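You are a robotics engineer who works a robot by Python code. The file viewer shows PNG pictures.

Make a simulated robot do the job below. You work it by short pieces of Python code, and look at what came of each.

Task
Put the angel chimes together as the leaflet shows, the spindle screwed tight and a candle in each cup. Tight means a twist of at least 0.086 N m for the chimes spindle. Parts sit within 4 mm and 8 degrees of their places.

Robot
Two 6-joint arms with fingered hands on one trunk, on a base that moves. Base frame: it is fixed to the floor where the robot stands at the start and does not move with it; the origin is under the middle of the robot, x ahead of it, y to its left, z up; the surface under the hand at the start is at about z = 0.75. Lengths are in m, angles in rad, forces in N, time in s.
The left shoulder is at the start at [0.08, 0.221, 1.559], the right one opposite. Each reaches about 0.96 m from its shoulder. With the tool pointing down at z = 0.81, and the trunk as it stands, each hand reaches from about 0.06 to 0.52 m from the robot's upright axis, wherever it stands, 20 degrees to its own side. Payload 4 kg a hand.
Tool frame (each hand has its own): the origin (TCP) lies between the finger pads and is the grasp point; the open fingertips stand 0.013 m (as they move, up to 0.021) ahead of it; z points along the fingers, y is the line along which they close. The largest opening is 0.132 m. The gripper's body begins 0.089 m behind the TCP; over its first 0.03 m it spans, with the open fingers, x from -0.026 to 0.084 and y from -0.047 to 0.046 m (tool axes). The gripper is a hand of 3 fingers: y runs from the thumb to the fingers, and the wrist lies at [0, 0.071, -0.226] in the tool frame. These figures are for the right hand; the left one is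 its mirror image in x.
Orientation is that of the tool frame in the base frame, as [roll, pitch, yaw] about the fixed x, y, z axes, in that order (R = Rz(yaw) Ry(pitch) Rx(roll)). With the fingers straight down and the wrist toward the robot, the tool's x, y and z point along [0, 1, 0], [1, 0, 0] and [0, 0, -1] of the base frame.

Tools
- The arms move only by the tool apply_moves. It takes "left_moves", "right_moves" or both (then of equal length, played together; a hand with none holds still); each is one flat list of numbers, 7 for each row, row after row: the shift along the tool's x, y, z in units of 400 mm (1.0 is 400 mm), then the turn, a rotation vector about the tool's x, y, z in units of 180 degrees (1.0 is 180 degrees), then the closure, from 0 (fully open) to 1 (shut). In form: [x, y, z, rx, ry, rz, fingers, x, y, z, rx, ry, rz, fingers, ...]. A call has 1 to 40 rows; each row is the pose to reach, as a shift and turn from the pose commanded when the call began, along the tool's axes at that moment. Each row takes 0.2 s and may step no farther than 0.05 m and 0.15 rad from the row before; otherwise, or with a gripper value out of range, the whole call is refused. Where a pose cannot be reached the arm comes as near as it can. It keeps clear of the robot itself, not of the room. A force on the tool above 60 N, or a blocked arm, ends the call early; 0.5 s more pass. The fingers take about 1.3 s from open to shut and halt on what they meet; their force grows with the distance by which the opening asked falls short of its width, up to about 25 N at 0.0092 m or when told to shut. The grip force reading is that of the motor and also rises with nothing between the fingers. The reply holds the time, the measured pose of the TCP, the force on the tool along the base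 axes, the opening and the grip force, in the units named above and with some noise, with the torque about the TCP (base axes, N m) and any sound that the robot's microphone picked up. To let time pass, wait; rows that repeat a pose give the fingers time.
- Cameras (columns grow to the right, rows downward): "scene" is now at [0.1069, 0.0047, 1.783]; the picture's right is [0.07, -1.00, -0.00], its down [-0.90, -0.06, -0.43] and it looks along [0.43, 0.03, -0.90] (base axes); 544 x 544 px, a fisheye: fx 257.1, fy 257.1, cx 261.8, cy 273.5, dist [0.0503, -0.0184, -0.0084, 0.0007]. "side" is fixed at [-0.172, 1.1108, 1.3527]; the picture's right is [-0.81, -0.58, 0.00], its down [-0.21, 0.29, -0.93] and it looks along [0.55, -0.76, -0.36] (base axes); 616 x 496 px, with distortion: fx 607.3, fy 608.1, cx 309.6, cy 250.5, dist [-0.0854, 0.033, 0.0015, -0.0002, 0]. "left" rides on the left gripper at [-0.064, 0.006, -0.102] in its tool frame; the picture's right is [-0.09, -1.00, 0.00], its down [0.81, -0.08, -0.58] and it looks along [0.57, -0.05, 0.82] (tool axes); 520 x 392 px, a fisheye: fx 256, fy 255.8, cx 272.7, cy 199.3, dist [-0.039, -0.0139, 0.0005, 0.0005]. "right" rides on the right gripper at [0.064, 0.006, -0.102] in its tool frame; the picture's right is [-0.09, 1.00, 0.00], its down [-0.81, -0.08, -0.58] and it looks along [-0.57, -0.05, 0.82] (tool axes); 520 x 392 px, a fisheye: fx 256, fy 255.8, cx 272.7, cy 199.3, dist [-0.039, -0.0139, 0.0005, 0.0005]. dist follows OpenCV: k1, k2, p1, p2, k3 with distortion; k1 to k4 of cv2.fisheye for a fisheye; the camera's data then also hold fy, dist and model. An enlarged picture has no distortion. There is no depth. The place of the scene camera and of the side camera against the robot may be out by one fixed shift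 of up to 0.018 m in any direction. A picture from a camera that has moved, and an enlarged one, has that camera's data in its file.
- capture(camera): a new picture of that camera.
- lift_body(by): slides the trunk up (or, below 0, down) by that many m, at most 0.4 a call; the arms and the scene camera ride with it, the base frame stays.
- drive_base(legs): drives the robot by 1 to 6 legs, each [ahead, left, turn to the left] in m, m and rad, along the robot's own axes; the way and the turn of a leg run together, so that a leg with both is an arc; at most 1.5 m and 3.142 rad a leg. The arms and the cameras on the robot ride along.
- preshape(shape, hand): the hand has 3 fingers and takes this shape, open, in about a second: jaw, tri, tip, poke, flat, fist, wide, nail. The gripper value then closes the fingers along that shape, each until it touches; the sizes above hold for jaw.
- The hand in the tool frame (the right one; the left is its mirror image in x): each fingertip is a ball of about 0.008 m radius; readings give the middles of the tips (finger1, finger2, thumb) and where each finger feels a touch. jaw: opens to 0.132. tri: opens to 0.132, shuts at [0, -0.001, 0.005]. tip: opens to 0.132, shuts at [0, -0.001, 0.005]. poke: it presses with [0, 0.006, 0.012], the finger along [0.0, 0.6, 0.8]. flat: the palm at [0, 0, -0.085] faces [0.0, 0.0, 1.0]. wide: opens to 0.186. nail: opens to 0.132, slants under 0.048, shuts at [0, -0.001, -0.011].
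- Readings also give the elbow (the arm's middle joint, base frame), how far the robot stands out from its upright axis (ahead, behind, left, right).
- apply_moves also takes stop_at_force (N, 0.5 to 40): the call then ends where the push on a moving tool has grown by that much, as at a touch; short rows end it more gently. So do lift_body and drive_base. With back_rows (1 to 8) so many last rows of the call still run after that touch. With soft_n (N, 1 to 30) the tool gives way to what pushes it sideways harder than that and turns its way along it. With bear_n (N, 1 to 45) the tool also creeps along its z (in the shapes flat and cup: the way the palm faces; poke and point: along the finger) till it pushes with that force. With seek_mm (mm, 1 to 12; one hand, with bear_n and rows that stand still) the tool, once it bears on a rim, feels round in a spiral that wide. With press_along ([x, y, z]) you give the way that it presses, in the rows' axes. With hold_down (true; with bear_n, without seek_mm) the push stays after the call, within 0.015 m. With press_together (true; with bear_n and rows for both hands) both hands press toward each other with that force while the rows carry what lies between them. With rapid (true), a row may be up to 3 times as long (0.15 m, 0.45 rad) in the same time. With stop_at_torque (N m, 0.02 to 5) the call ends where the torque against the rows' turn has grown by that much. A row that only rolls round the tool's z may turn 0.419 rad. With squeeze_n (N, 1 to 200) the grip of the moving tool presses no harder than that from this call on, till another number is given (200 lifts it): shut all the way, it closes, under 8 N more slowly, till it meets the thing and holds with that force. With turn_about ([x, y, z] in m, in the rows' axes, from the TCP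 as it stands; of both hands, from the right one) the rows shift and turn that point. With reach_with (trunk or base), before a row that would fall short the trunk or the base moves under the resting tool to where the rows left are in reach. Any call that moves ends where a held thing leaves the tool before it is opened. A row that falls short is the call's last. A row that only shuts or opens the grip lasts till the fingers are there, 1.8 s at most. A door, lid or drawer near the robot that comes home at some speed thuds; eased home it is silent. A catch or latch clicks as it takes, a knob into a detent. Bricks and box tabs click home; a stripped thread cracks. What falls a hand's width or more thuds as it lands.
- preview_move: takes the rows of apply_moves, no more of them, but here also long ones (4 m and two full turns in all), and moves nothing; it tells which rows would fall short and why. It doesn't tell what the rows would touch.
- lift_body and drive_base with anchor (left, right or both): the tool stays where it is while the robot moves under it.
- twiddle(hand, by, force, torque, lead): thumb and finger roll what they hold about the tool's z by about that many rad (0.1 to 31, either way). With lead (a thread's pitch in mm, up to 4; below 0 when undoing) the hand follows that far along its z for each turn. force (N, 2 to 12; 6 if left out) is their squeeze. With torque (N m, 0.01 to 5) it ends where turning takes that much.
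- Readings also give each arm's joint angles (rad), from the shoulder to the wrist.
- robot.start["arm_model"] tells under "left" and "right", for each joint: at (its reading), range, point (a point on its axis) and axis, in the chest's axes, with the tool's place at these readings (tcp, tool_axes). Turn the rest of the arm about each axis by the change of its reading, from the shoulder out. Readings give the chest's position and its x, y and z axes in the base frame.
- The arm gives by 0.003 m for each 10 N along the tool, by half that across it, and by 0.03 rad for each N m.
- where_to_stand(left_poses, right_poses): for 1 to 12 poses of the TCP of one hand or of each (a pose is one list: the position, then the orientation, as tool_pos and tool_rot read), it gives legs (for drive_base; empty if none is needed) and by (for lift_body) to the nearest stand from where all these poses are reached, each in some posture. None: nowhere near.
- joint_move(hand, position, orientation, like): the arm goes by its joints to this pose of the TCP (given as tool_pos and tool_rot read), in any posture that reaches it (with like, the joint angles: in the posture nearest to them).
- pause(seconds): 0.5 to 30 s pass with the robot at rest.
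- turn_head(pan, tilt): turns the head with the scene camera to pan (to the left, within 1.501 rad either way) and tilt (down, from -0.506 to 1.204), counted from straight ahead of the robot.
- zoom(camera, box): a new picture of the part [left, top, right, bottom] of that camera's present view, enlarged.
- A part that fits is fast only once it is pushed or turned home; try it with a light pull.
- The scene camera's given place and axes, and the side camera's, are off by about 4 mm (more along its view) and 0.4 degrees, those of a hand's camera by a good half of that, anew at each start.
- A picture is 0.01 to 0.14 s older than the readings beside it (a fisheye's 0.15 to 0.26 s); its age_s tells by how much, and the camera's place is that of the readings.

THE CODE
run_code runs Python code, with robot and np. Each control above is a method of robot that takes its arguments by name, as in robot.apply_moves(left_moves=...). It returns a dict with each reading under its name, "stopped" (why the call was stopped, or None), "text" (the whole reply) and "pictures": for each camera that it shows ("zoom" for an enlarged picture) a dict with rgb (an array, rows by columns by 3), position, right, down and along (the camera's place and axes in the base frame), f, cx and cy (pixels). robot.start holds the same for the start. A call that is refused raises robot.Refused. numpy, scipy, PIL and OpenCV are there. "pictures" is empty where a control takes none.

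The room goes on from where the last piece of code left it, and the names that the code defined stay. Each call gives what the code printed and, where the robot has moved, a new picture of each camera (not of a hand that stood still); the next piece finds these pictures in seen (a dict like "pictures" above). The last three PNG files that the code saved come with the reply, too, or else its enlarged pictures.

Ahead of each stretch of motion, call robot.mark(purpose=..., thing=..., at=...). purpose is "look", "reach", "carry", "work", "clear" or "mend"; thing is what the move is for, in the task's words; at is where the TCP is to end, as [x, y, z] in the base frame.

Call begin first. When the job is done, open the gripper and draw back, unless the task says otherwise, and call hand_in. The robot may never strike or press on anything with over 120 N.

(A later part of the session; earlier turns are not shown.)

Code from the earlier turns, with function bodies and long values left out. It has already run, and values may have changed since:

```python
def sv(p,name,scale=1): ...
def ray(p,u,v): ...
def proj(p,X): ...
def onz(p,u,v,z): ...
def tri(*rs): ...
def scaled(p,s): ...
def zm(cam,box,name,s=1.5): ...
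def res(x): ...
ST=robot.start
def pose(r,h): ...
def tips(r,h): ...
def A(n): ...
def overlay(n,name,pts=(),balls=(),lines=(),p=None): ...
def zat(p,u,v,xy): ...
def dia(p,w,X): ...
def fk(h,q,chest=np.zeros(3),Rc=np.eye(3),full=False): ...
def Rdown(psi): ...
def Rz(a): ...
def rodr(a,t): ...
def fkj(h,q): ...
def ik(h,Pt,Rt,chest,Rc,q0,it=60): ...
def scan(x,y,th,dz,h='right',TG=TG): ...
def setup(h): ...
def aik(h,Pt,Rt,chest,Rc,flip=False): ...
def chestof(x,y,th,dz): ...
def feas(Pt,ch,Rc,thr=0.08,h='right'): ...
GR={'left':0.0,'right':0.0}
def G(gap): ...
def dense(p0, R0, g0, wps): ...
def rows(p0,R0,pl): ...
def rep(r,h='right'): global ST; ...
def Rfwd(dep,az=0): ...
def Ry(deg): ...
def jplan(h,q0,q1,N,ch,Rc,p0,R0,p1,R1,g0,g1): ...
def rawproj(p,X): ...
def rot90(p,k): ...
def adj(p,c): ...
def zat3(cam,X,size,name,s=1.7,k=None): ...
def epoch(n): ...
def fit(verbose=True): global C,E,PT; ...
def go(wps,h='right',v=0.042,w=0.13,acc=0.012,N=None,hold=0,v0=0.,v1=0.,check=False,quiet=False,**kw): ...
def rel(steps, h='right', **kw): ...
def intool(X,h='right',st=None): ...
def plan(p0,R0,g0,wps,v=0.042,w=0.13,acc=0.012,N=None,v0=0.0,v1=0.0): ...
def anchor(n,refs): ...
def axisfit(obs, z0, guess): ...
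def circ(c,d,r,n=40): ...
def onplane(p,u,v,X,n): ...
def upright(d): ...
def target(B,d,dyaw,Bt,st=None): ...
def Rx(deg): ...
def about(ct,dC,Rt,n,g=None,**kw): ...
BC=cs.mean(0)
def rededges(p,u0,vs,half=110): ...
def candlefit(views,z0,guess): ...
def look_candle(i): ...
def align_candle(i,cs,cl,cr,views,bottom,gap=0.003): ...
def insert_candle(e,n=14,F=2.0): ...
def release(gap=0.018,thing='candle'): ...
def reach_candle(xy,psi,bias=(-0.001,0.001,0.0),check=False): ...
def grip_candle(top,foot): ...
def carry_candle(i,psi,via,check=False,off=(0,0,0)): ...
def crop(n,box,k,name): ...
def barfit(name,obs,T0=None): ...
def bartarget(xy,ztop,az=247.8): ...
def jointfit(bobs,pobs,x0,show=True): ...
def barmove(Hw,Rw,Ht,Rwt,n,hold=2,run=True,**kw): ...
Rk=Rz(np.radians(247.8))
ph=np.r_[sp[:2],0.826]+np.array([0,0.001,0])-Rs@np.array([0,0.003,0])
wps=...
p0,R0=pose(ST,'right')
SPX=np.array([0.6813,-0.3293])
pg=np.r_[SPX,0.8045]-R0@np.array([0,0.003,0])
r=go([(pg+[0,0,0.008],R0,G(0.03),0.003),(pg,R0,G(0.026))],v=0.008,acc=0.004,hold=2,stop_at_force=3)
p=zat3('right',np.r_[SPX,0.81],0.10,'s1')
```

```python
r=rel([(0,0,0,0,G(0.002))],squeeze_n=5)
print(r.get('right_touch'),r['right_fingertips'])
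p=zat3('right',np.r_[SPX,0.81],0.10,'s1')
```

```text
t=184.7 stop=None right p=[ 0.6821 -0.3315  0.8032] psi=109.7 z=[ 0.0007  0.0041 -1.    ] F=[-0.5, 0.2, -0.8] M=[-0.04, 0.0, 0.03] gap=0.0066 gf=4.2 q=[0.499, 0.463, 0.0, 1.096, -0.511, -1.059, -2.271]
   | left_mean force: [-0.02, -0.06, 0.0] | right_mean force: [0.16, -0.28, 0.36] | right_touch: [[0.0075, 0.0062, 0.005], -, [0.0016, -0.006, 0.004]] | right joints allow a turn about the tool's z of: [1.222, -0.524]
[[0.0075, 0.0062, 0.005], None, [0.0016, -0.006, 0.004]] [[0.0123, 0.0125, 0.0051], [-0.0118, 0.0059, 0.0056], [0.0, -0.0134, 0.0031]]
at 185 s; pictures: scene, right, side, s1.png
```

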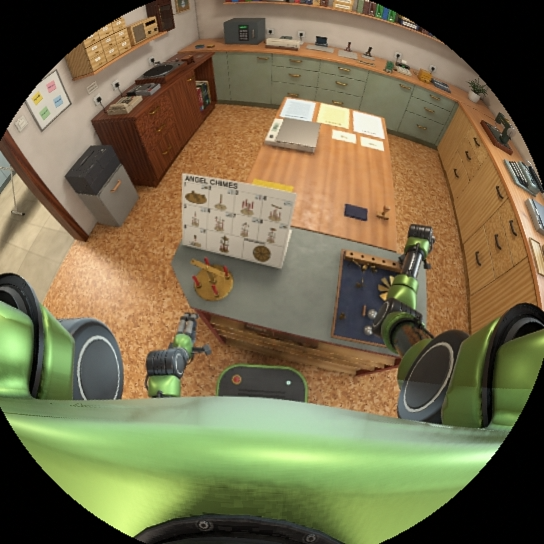

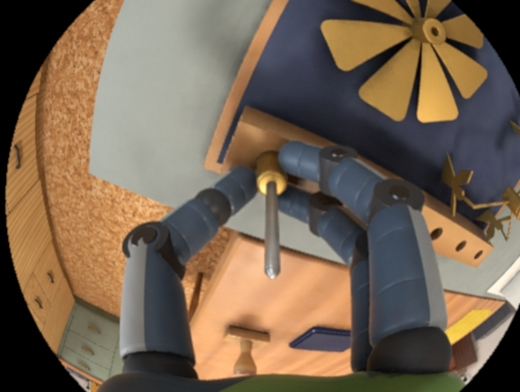

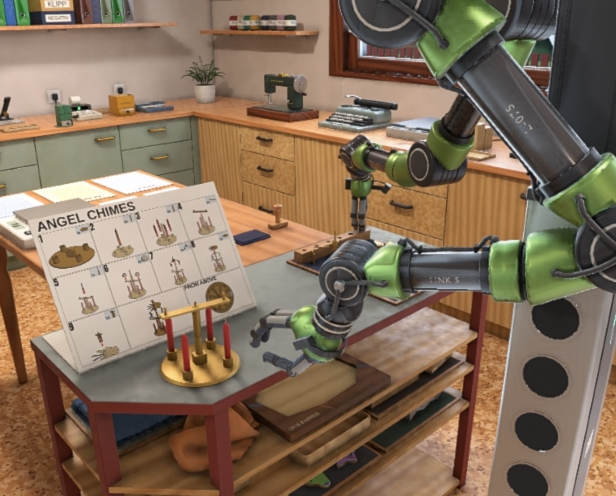

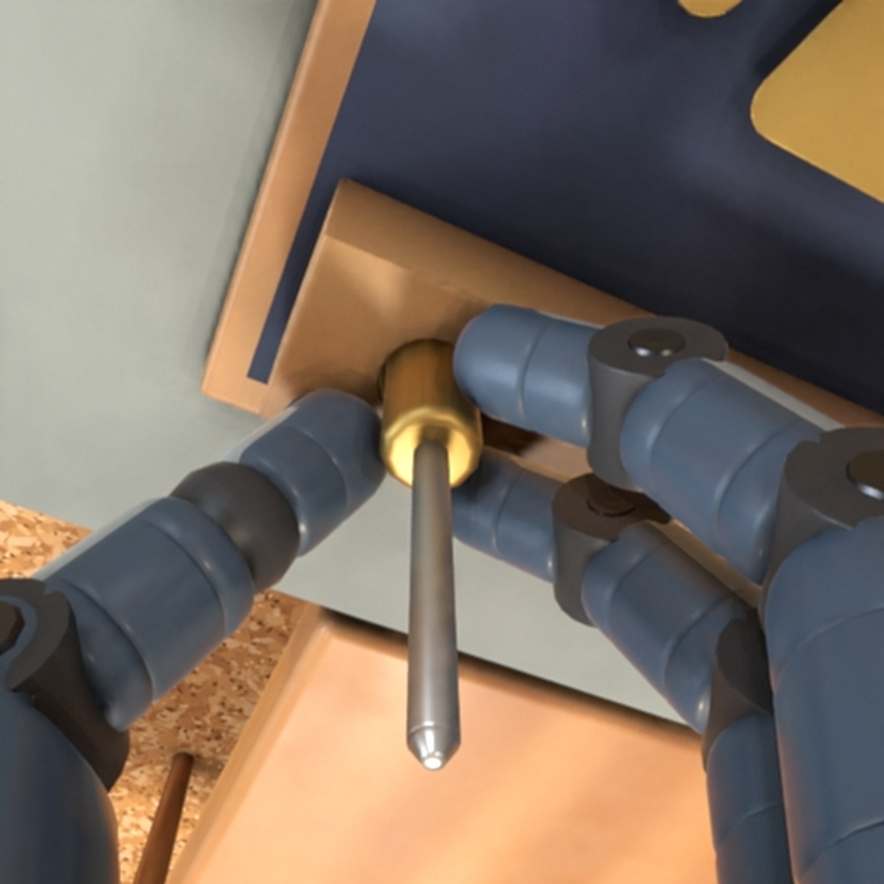

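```python
T=tri(ray(A('b2'),274,511),ray(A('b3'),529,378)); print(T); T3=tri(ray(A('b2'),274,511),ray(A('b3'),529,378),ray(A('c4'),455,415)); print(T3)
print(Rk.T@(T[0]-np.r_[BC[:2],0.884]))
ch=np.array(ST['chest position']); Rc=np.array(ST['chest axes']).T
for z in (0.94,0.915):
    print(z,[(psi,round(float(aik('right',np.array([0.574,0.427,z]),Rdown(psi),ch,Rc)[1]),2)) for psi in range(110,240,10)])
p0,R0=pose(ST,'right'); g=GR['right']; Rt=Rdown(200)
pt=np.r_[T[0][:2]+[0,0.001],0.941]-Rt@np.array([0.002,0.001,0])
wps=[(p0+[0,0,0.055],R0,g,0.012),(np.array([0.63,-0.2,0.94]),Rdown(118),g,0.06),(np.array([0.56,0.2,0.965]),Rdown(170),g,0.08),(pt+[0,0,0.022],Rt,g,0.014),(pt,Rt,g)]
go(wps,v0=(0.04,0.012),v1=(0.02,0.008),acc=0.008,hold=2,check=True);
```

```text
(array([0.5738, 0.4235, 0.8847]), [np.float64(0.3), np.float64(0.3)])
(array([0.5734, 0.424 , 0.8849]), [np.float64(0.6), np.float64(0.3), np.float64(0.7)])
[-0.0002 -0.      0.0007]
0.94 [(110, -0.07), (120, 0.01), (130, 0.1), (140, 0.18), (150, 0.27), (160, 0.36), (170, 0.45), (180, 0.53), (190, 0.54), (200, 0.37), (210, 0.19), (220, 0.0), (230, -0.09)]
0.915 [(110, -0.01), (120, 0.07), (130, 0.15), (140, 0.23), (150, 0.32), (160, 0.41), (170, 0.5), (180, 0.58), (190, 0.57), (200, 0.39), (210, 0.21), (220, 0.01), (230, -0.09)]
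32 rows; margins [0.62, 0.65, 0.69, 0.68, 0.66, 0.63, 0.6, 0.57, 0.54, 0.48, 0.45, 0.43, 0.42, 0.41, 0.39, 0.38, 0.37, 0.37, 0.37, 0.38, 0.4, 0.44, 0.42, 0.4, 0.38, 0.36, 0.35, 0.36, 0.37, 0.37, 0.37, 0.37]
every row is in reach
at 185 s; pictures: scene, side
```

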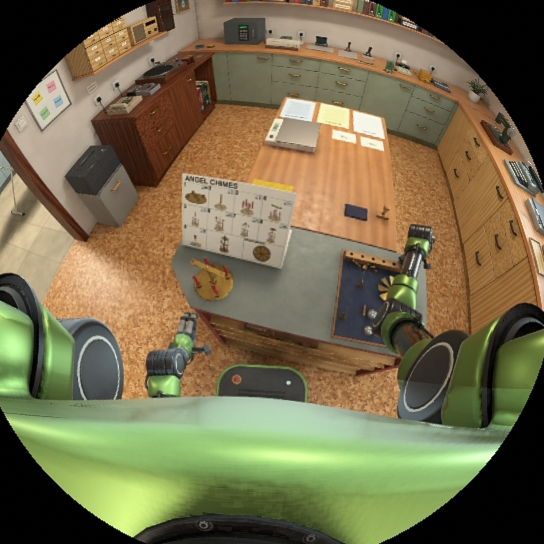

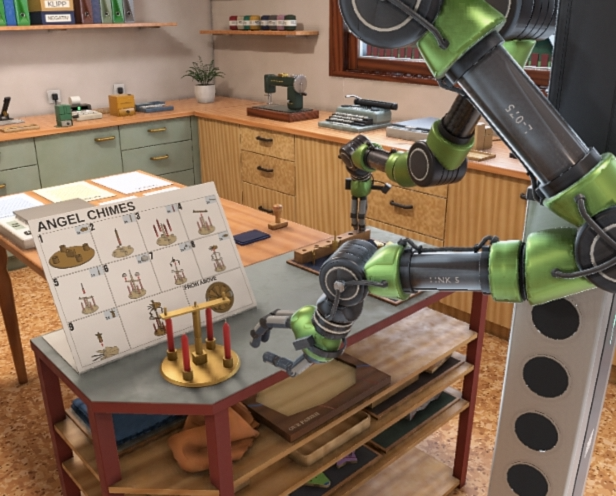

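```python
robot.mark(purpose='carry',thing='spindle',at=[float(pt[0]),float(pt[1]),0.927])
r=go(wps,v0=(0.04,0.012),v1=(0.02,0.008),acc=0.008,hold=2)
print(r.get('right_touch'),r['right_fingertips'])
X=[0.574,0.4235,0.92]
zat3('right',X,0.13,'s1'); zat3('left',X,0.15,'s2'); zat3('side',X,0.17,'s3');
```

```text
t=191.9 stop=None right p=[0.5693 0.4271 0.9407] psi=-159.8 z=[-0.0001 -0.0043 -1.    ] F=[-0.2, 0.4, 0.0] M=[-0.01, -0.02, -0.03] gap=0.0044 gf=4.8 q=[-0.899, 0.436, 0.0, 1.539, -0.354, -1.368, -2.628]
   | left_mean force: [0.06, -0.11, -0.05] | right_mean force: [0.17, -0.12, -0.73] | right_touch: [[0.0078, 0.0059, 0.0046], -, [0.0009, -0.0065, 0.0036]] | right joints allow a turn about the tool's z of: [1.222, -0.349]
[[0.0078, 0.0059, 0.0046], None, [0.0009, -0.0065, 0.0036]] [[0.0125, 0.0114, 0.0049], [-0.0123, 0.004, 0.0031], [0.0006, -0.0133, 0.0042]]
at 192 s; pictures: scene, right, side, s1.png, s2.png, s3.png
```

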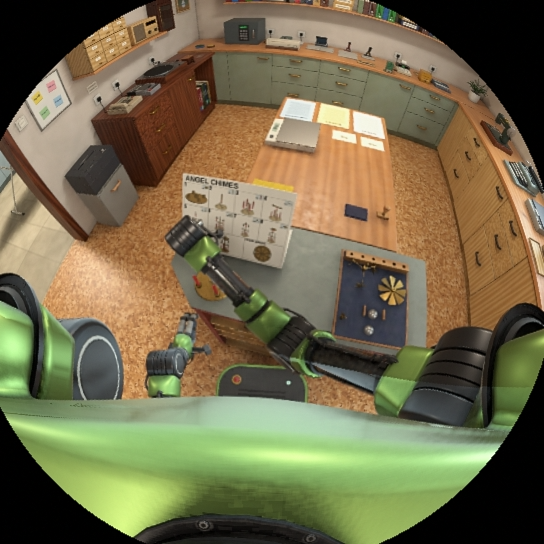

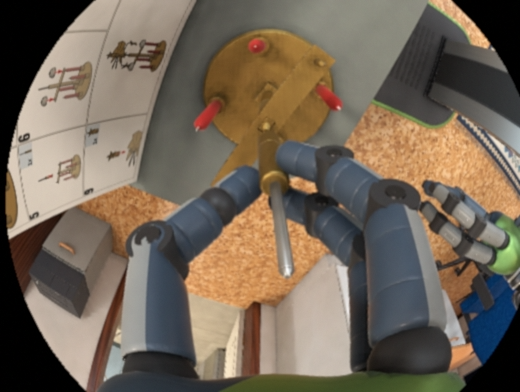

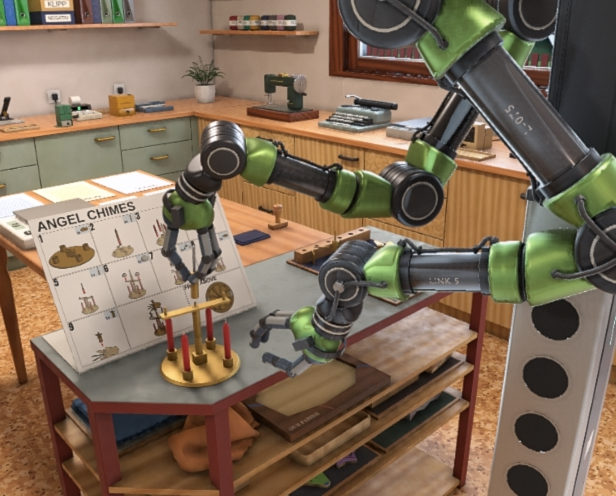

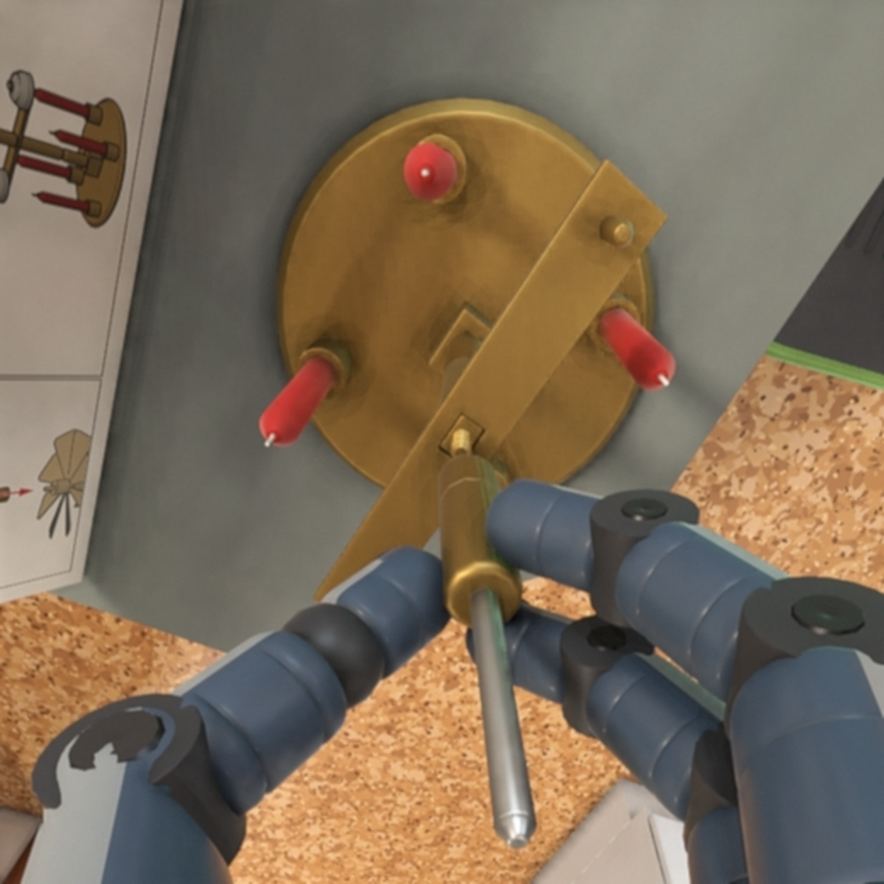

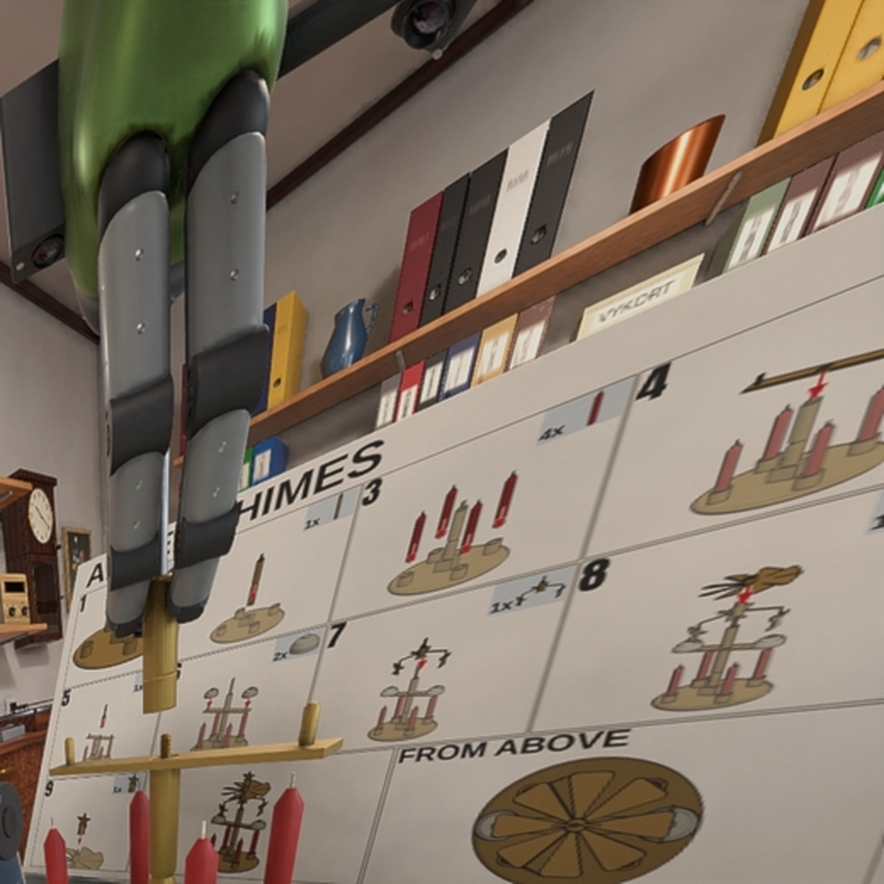

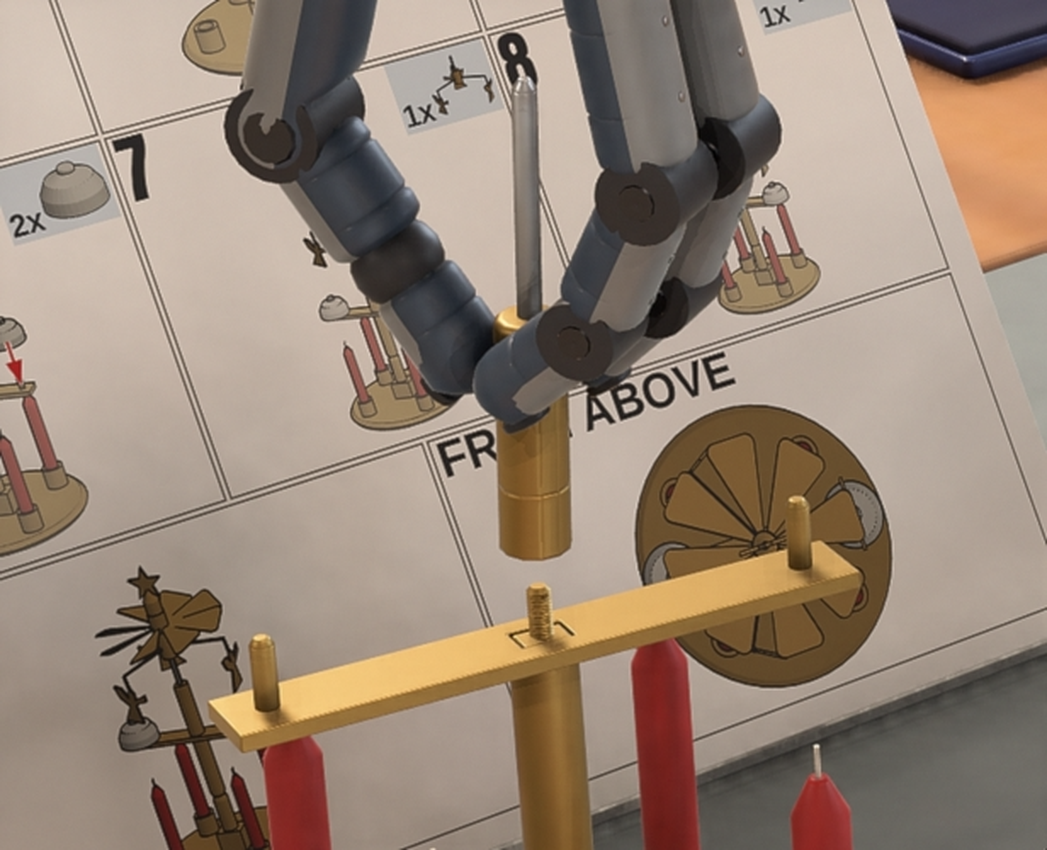

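```python
zat3('left',[0.574,0.4235,0.897],0.05,'c2'); zat3('side',[0.574,0.4235,0.897],0.07,'c3'); zat3('right',[0.574,0.4235,0.895],0.05,'c1');
```

```text
at 192 s; pictures: c2.png, c3.png, c1.png
```

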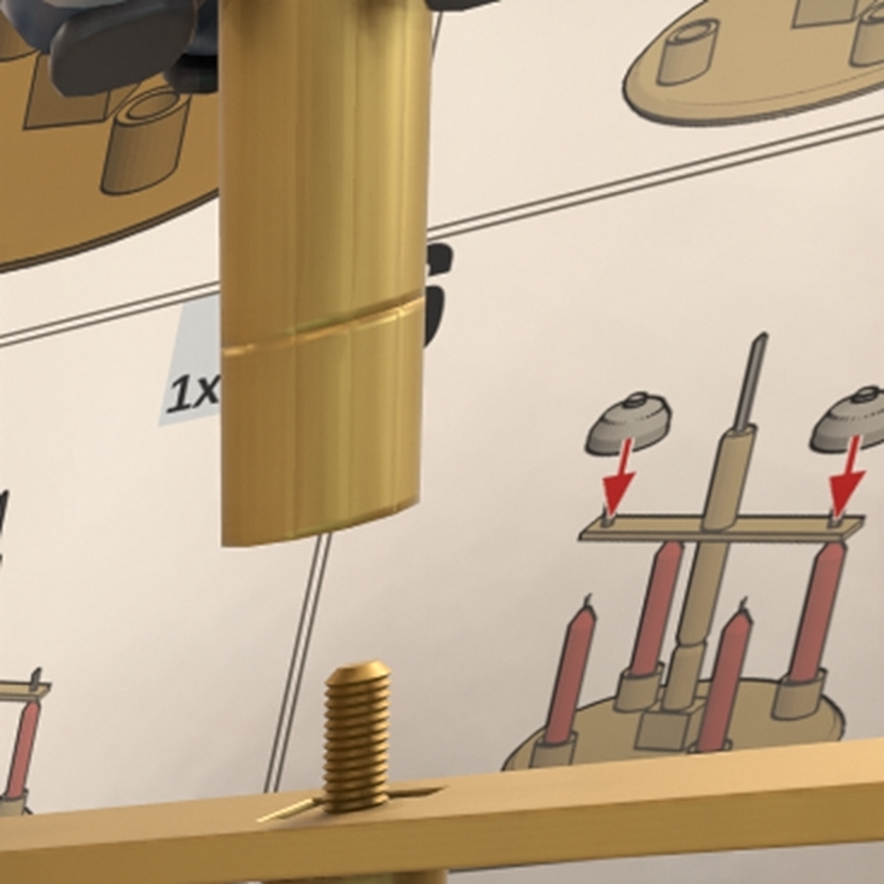

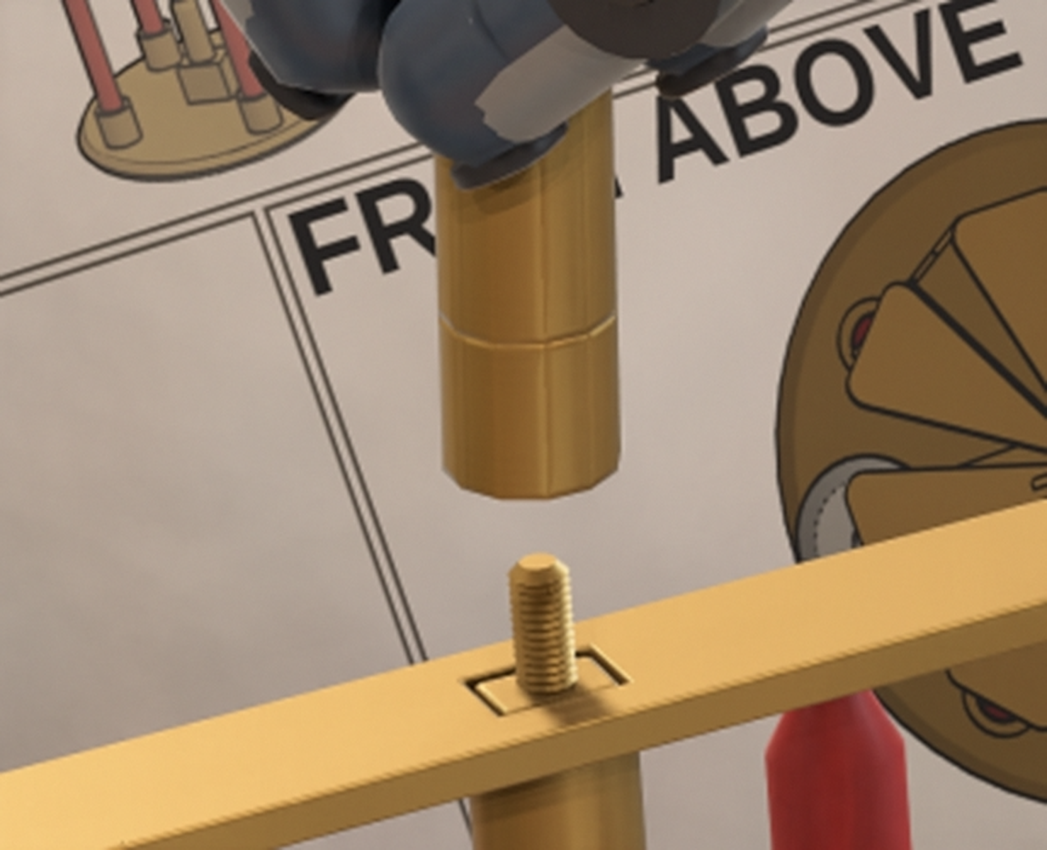

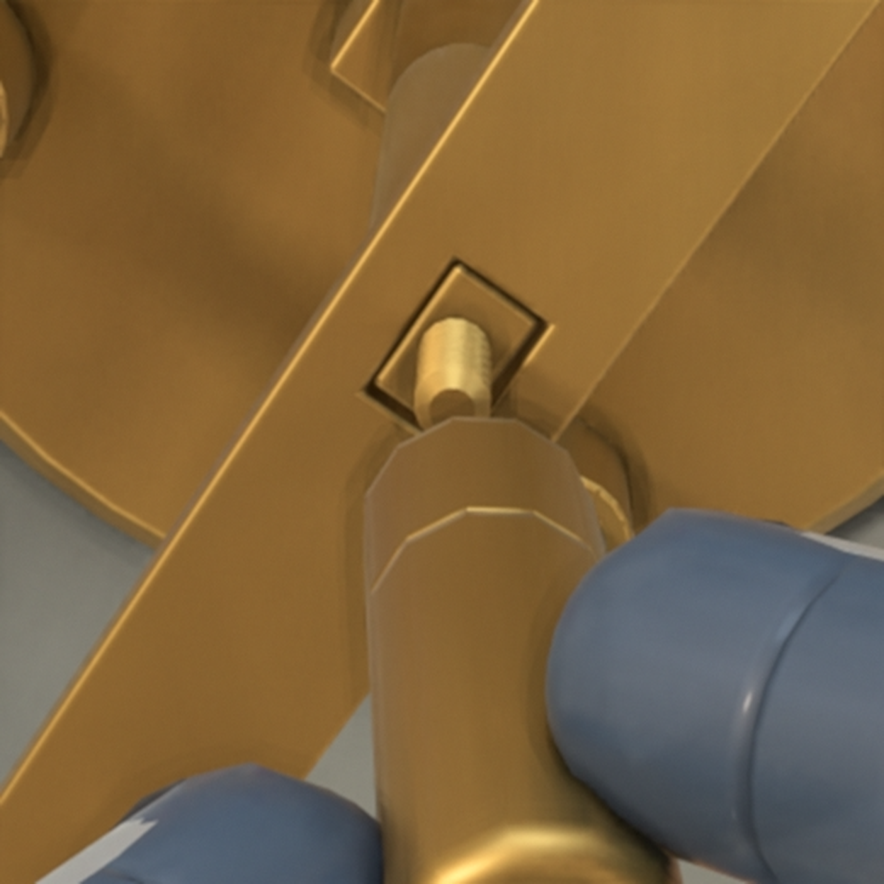

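```python
ST0=T[0].copy()
c2=anchor('c2',[(ST0,360,663)]); c3=anchor('c3',[(ST0,538,561)]); s3=anchor('s3',[(ST0,538,588)]); c1=anchor('c1',[(ST0,452,408)]); s1=anchor('s1',[(ST0,461,452)])
B=tri(ray(c2,320.5,523.5),ray(c3,531.5,464)); print(B)
c,d=axisfit([(c2,320.5,523.5,0),(c2,325,30,0),(c3,531.5,465,0),(c3,525,180,0),(s3,522,77,0),(c1,481,510,0),(s1,516,838,0),(s1,483,596,0)],B[0][2],B[0])
print(c,d,np.degrees(np.arccos(d[2])),'offset',c-ST0)
print('tip',tri(ray(s3,522,75),ray(s1,516,838)))
pp,RR=pose(ST,'right'); print('foot in tool',intool(c),'axis in tool',RR.T@d)
# post lean
print(axisfit([(A('b2'),274,511,0),(A('b2'),268,820,0),(A('b3'),529,378,0),(A('b3'),559,750,0)],0.8847,ST0))
```

```text
c2 anchor mm 1.61
c3 anchor mm 0.3
s3 anchor mm 0.09
c1 anchor mm 0.16
s1 anchor mm 0.3
(array([0.5706, 0.4262, 0.8955]), [np.float64(0.2), np.float64(0.2)])
axis res mm [ 0.01 -0.2   0.11  0.23  0.09  0.11  0.    0.24]
[0.5709 0.4261 0.8955] [-0.0562 -0.006   0.9984] 3.2404639583044736 offset [-0.0029  0.0026  0.0109]
tip (array([0.5655, 0.4252, 0.9959]), [np.float64(0.0), np.float64(0.0)])
foot in tool [ 0.0013 -0.0013  0.0452] axis in tool [-0.0097  0.0564 -0.9984]
axis res mm [0. 0. 0. 0.]
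(array([0.5736, 0.4236, 0.8847]), array([0.0043, 0.0013, 1.    ]))
at 192 s; pictures: none, as the robot has not moved
```

```python
ptg,Rtg=target(c,d,0,ST0+[0,0,0.0045]); print(ptg,Rtg[:,2])
r=go([(ptg,Rtg,GR['right'])],v=0.003,acc=0.003,hold=2,stop_at_force=2.5)
zat3('left',[0.574,0.4235,0.897],0.05,'c2'); zat3('side',[0.574,0.4235,0.897],0.07,'c3'); zat3('side',[0.574,0.4235,0.92],0.17,'s3');
```

```text
[0.5747 0.4247 0.9344] [-0.0563 -0.0103 -0.9984]
t=193.2 stop=None right p=[0.5767 0.4226 0.9339] psi=-159.9 z=[-0.0555 -0.0128 -0.9984] F=[0.9, 0.1, -0.9] M=[0.02, 0.02, 0.0] gap=0.0044 gf=5.3 q=[-0.867, 0.461, 0.0, 1.489, -0.304, -1.379, -2.648]
   | left_mean force: [-0.4, -0.2, -0.01] | right_mean force: [0.12, -0.49, -0.56] | right_touch: [[0.0069, 0.0055, 0.0053], -, [0.0015, -0.0055, 0.004]] | right joints allow a turn about the tool's z of: [1.396, -0.349]
at 193 s; pictures: scene, right, side, c2.png, c3.png, s3.png
```

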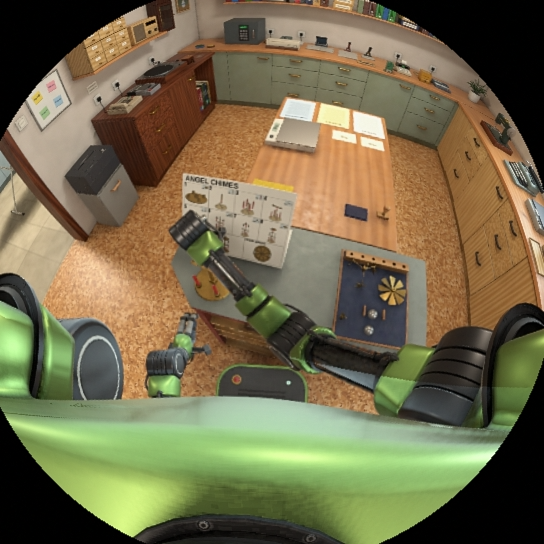

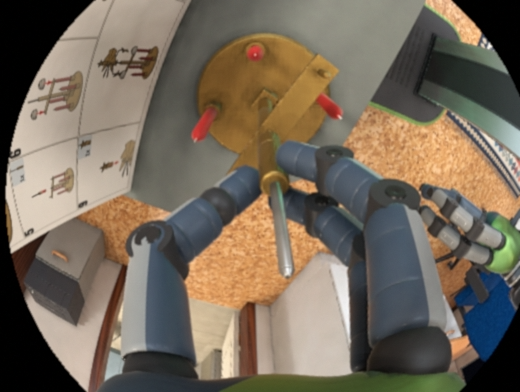

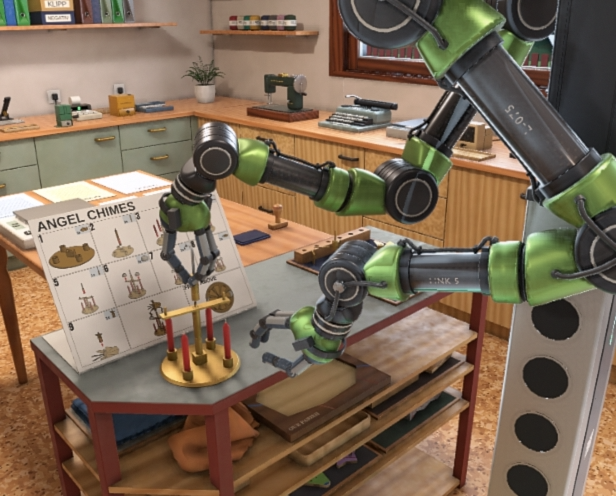

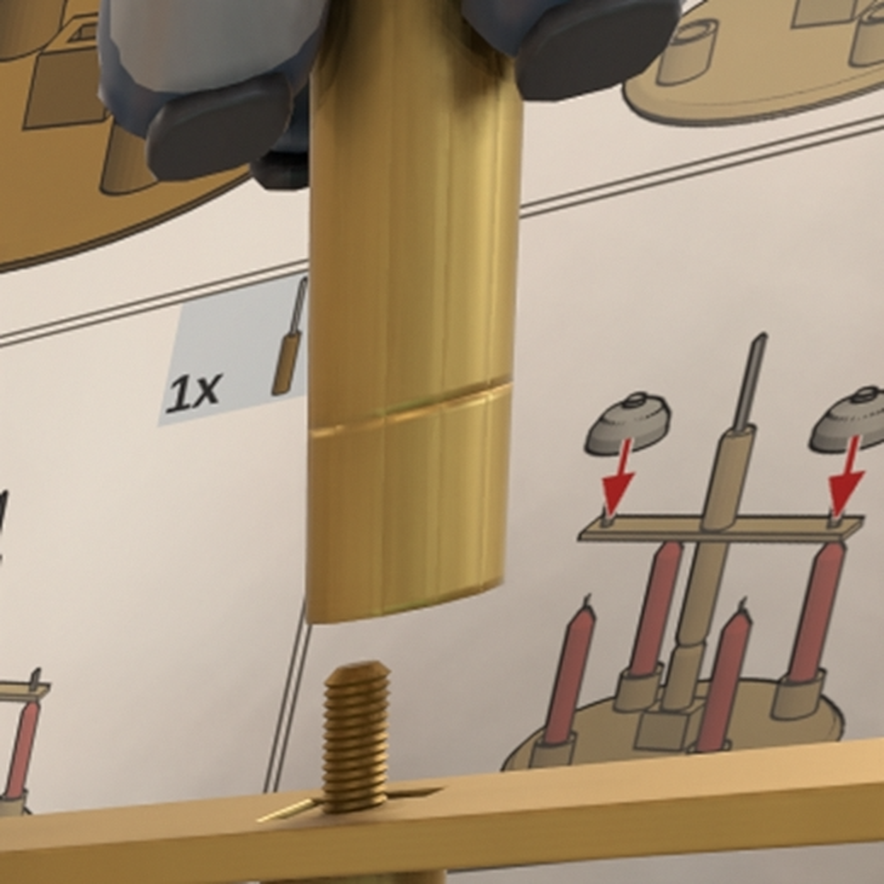

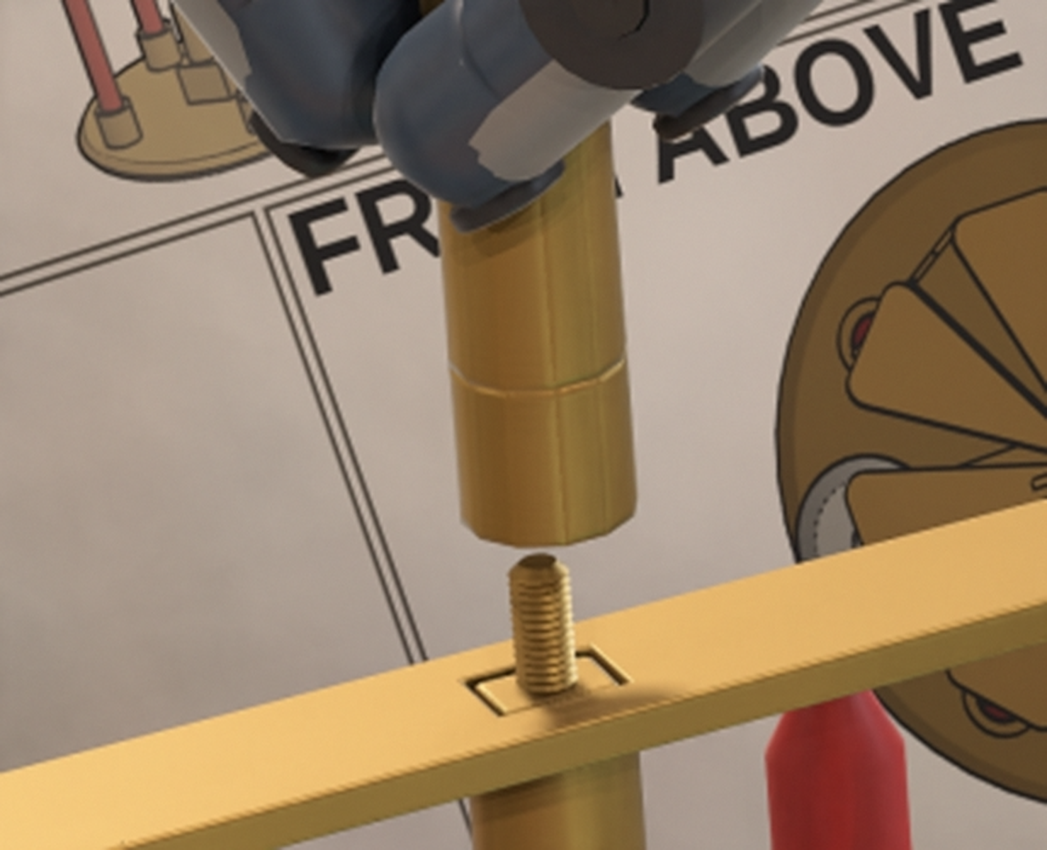

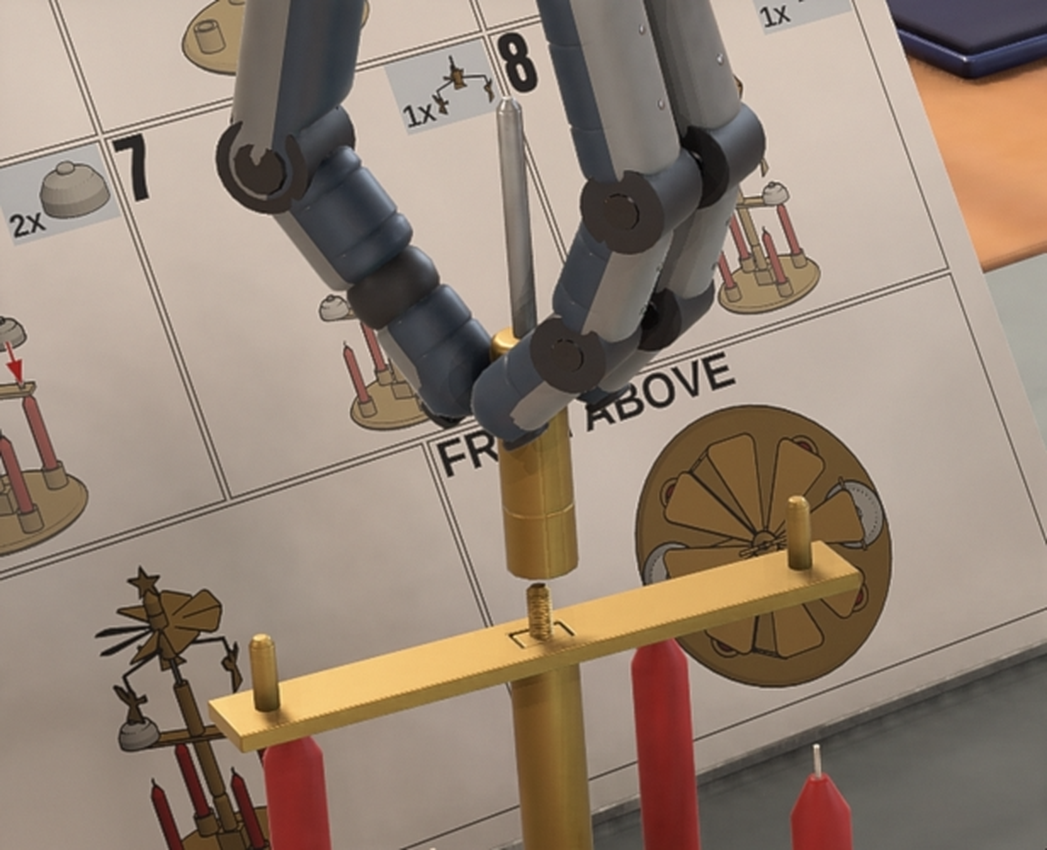

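```python
c2=anchor('c2',[(ST0,360,663)]); c3=anchor('c3',[(ST0,538,561)]); s3=anchor('s3',[(ST0,538,588)])
B=tri(ray(c2,405,601),ray(c3,549.5,514)); print(B,B[0]-ST0)
c,d=axisfit([(c2,405,601,0),(c2,416,120,0),(c3,549.5,514,0),(s3,507,99,0)],B[0][2],B[0]); print(c,d)
dd=ST0-B[0]
r=rel([(dd[0]*0.4,dd[1]*0.4,-0.0005,0,GR['right'])]+[(dd[0]*0.8,dd[1]*0.8,-0.001,0,GR['right'])]*3,stop_at_force=2.5)
zat3('left',[0.574,0.4235,0.897],0.05,'c2'); zat3('side',[0.574,0.4235,0.897],0.07,'c3');
```

```text
c2 anchor mm 1.6
c3 anchor mm 0.3
s3 anchor mm 0.09
(array([0.5749, 0.4207, 0.8881]), [np.float64(0.5), np.float64(0.5)]) [ 0.001  -0.0027  0.0034]
axis res mm [-0. -0.  0.  0.]
[0.5752 0.4206 0.8881] [-0.0082  0.0075  0.9999]
t=194.2 stop=None right p=[0.5758 0.427  0.9344] psi=-159.7 z=[-0.0508 -0.0113 -0.9986] F=[0.2, -1.2, -1.4] M=[-0.01, 0.02, 0.02] gap=0.0044 gf=4.9 q=[-0.873, 0.463, 0.0, 1.485, -0.307, -1.379, -2.642]
   | left_mean force: [-0.12, -0.31, 0.12] | right_mean force: [0.02, 0.55, -1.01] | right_touch: [[0.0075, 0.006, 0.0051], -, [0.0016, -0.0068, 0.0046]] | right joints allow a turn about the tool's z of: [1.396, -0.349]
at 194 s; pictures: scene, side, c2.png, c3.png
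```

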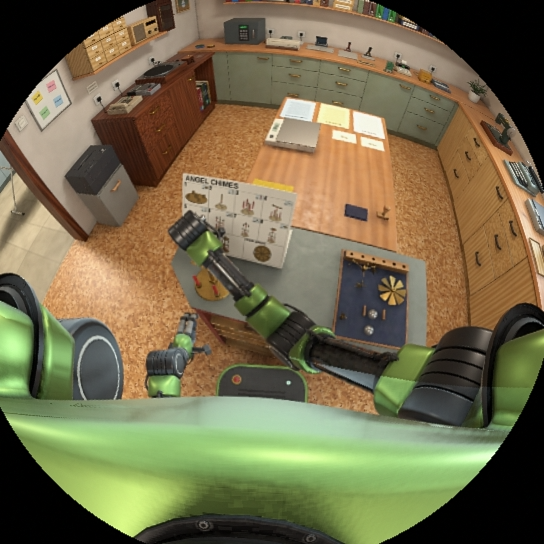

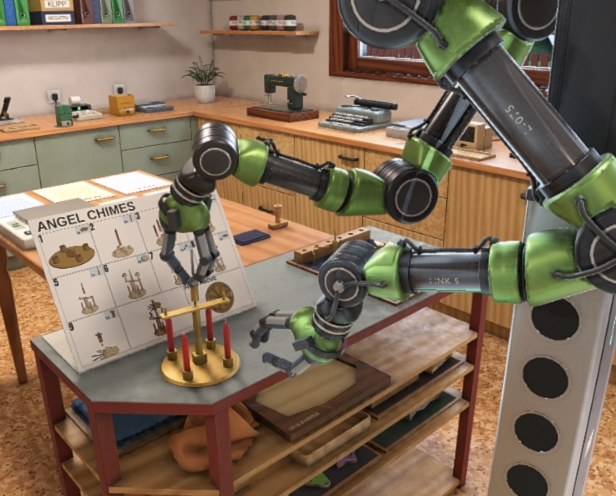

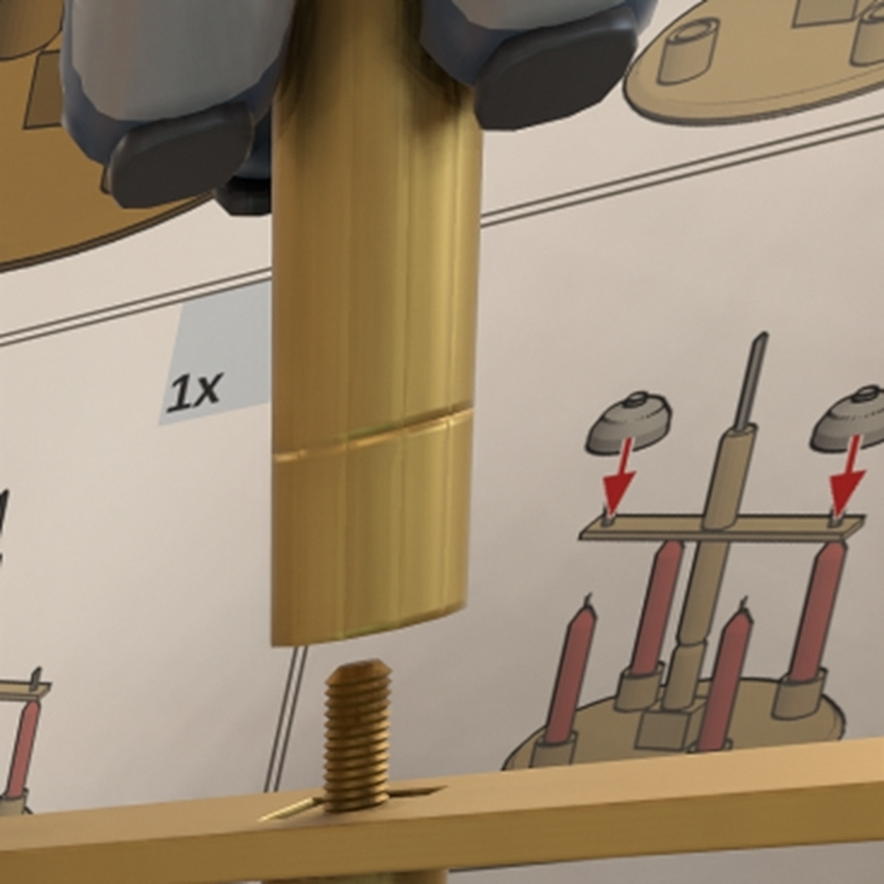

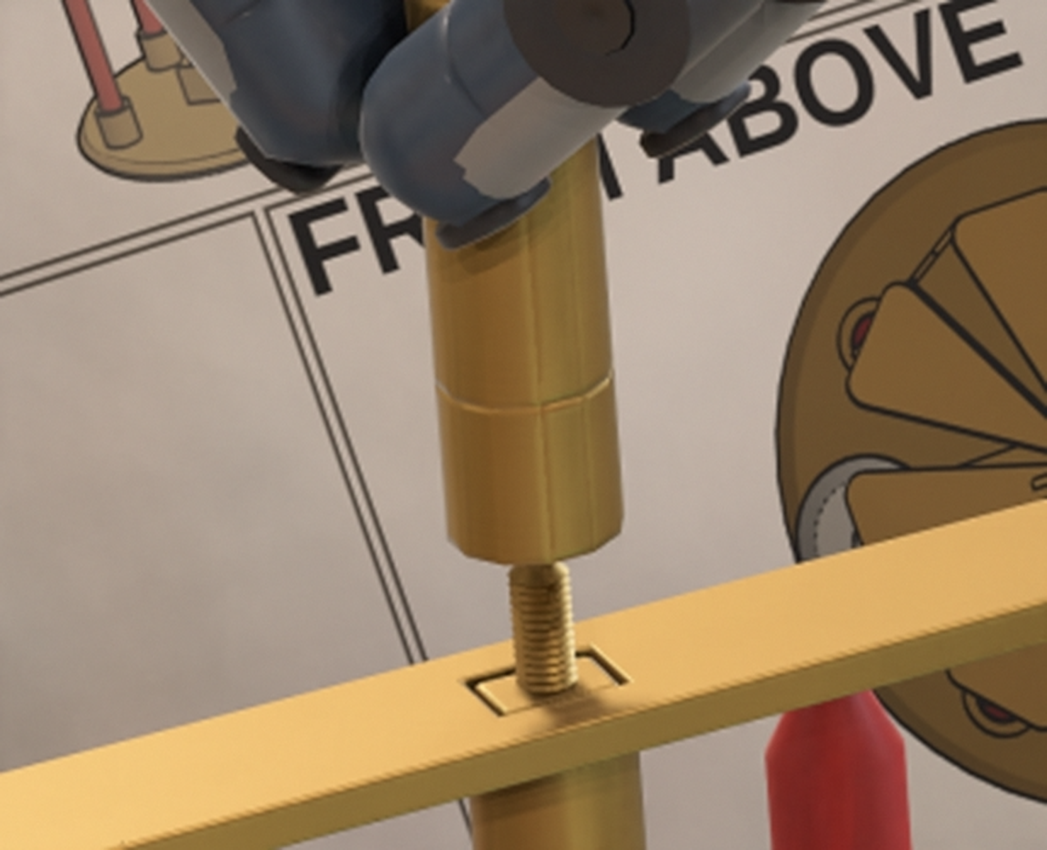

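```python
g=GR['right']
r=rel([(0,0.0003,-0.0015*i,0,g) for i in range(1,9)],stop_at_force=2.0)
zat3('left',[0.574,0.4235,0.897],0.05,'c2'); zat3('side',[0.574,0.4235,0.897],0.07,'c3'); zat3('side',[0.574,0.4235,0.92],0.17,'s3');
```

```text
t=196.3 stop=None right p=[0.5761 0.4271 0.922 ] psi=-159.7 z=[-0.0508 -0.0113 -0.9986] F=[-0.2, -0.2, 1.0] M=[0.0, 0.0, -0.06] gap=0.0044 gf=5.2 q=[-0.873, 0.457, 0.0, 1.461, -0.309, -1.349, -2.634]
   | right_touch: [[0.0087, 0.0056, 0.0054], -, [0.0006, -0.0054, 0.0036]] | right joints allow a turn about the tool's z of: [1.396, -0.349]
at 196 s; pictures: scene, right, side, c2.png, c3.png, s3.png
```

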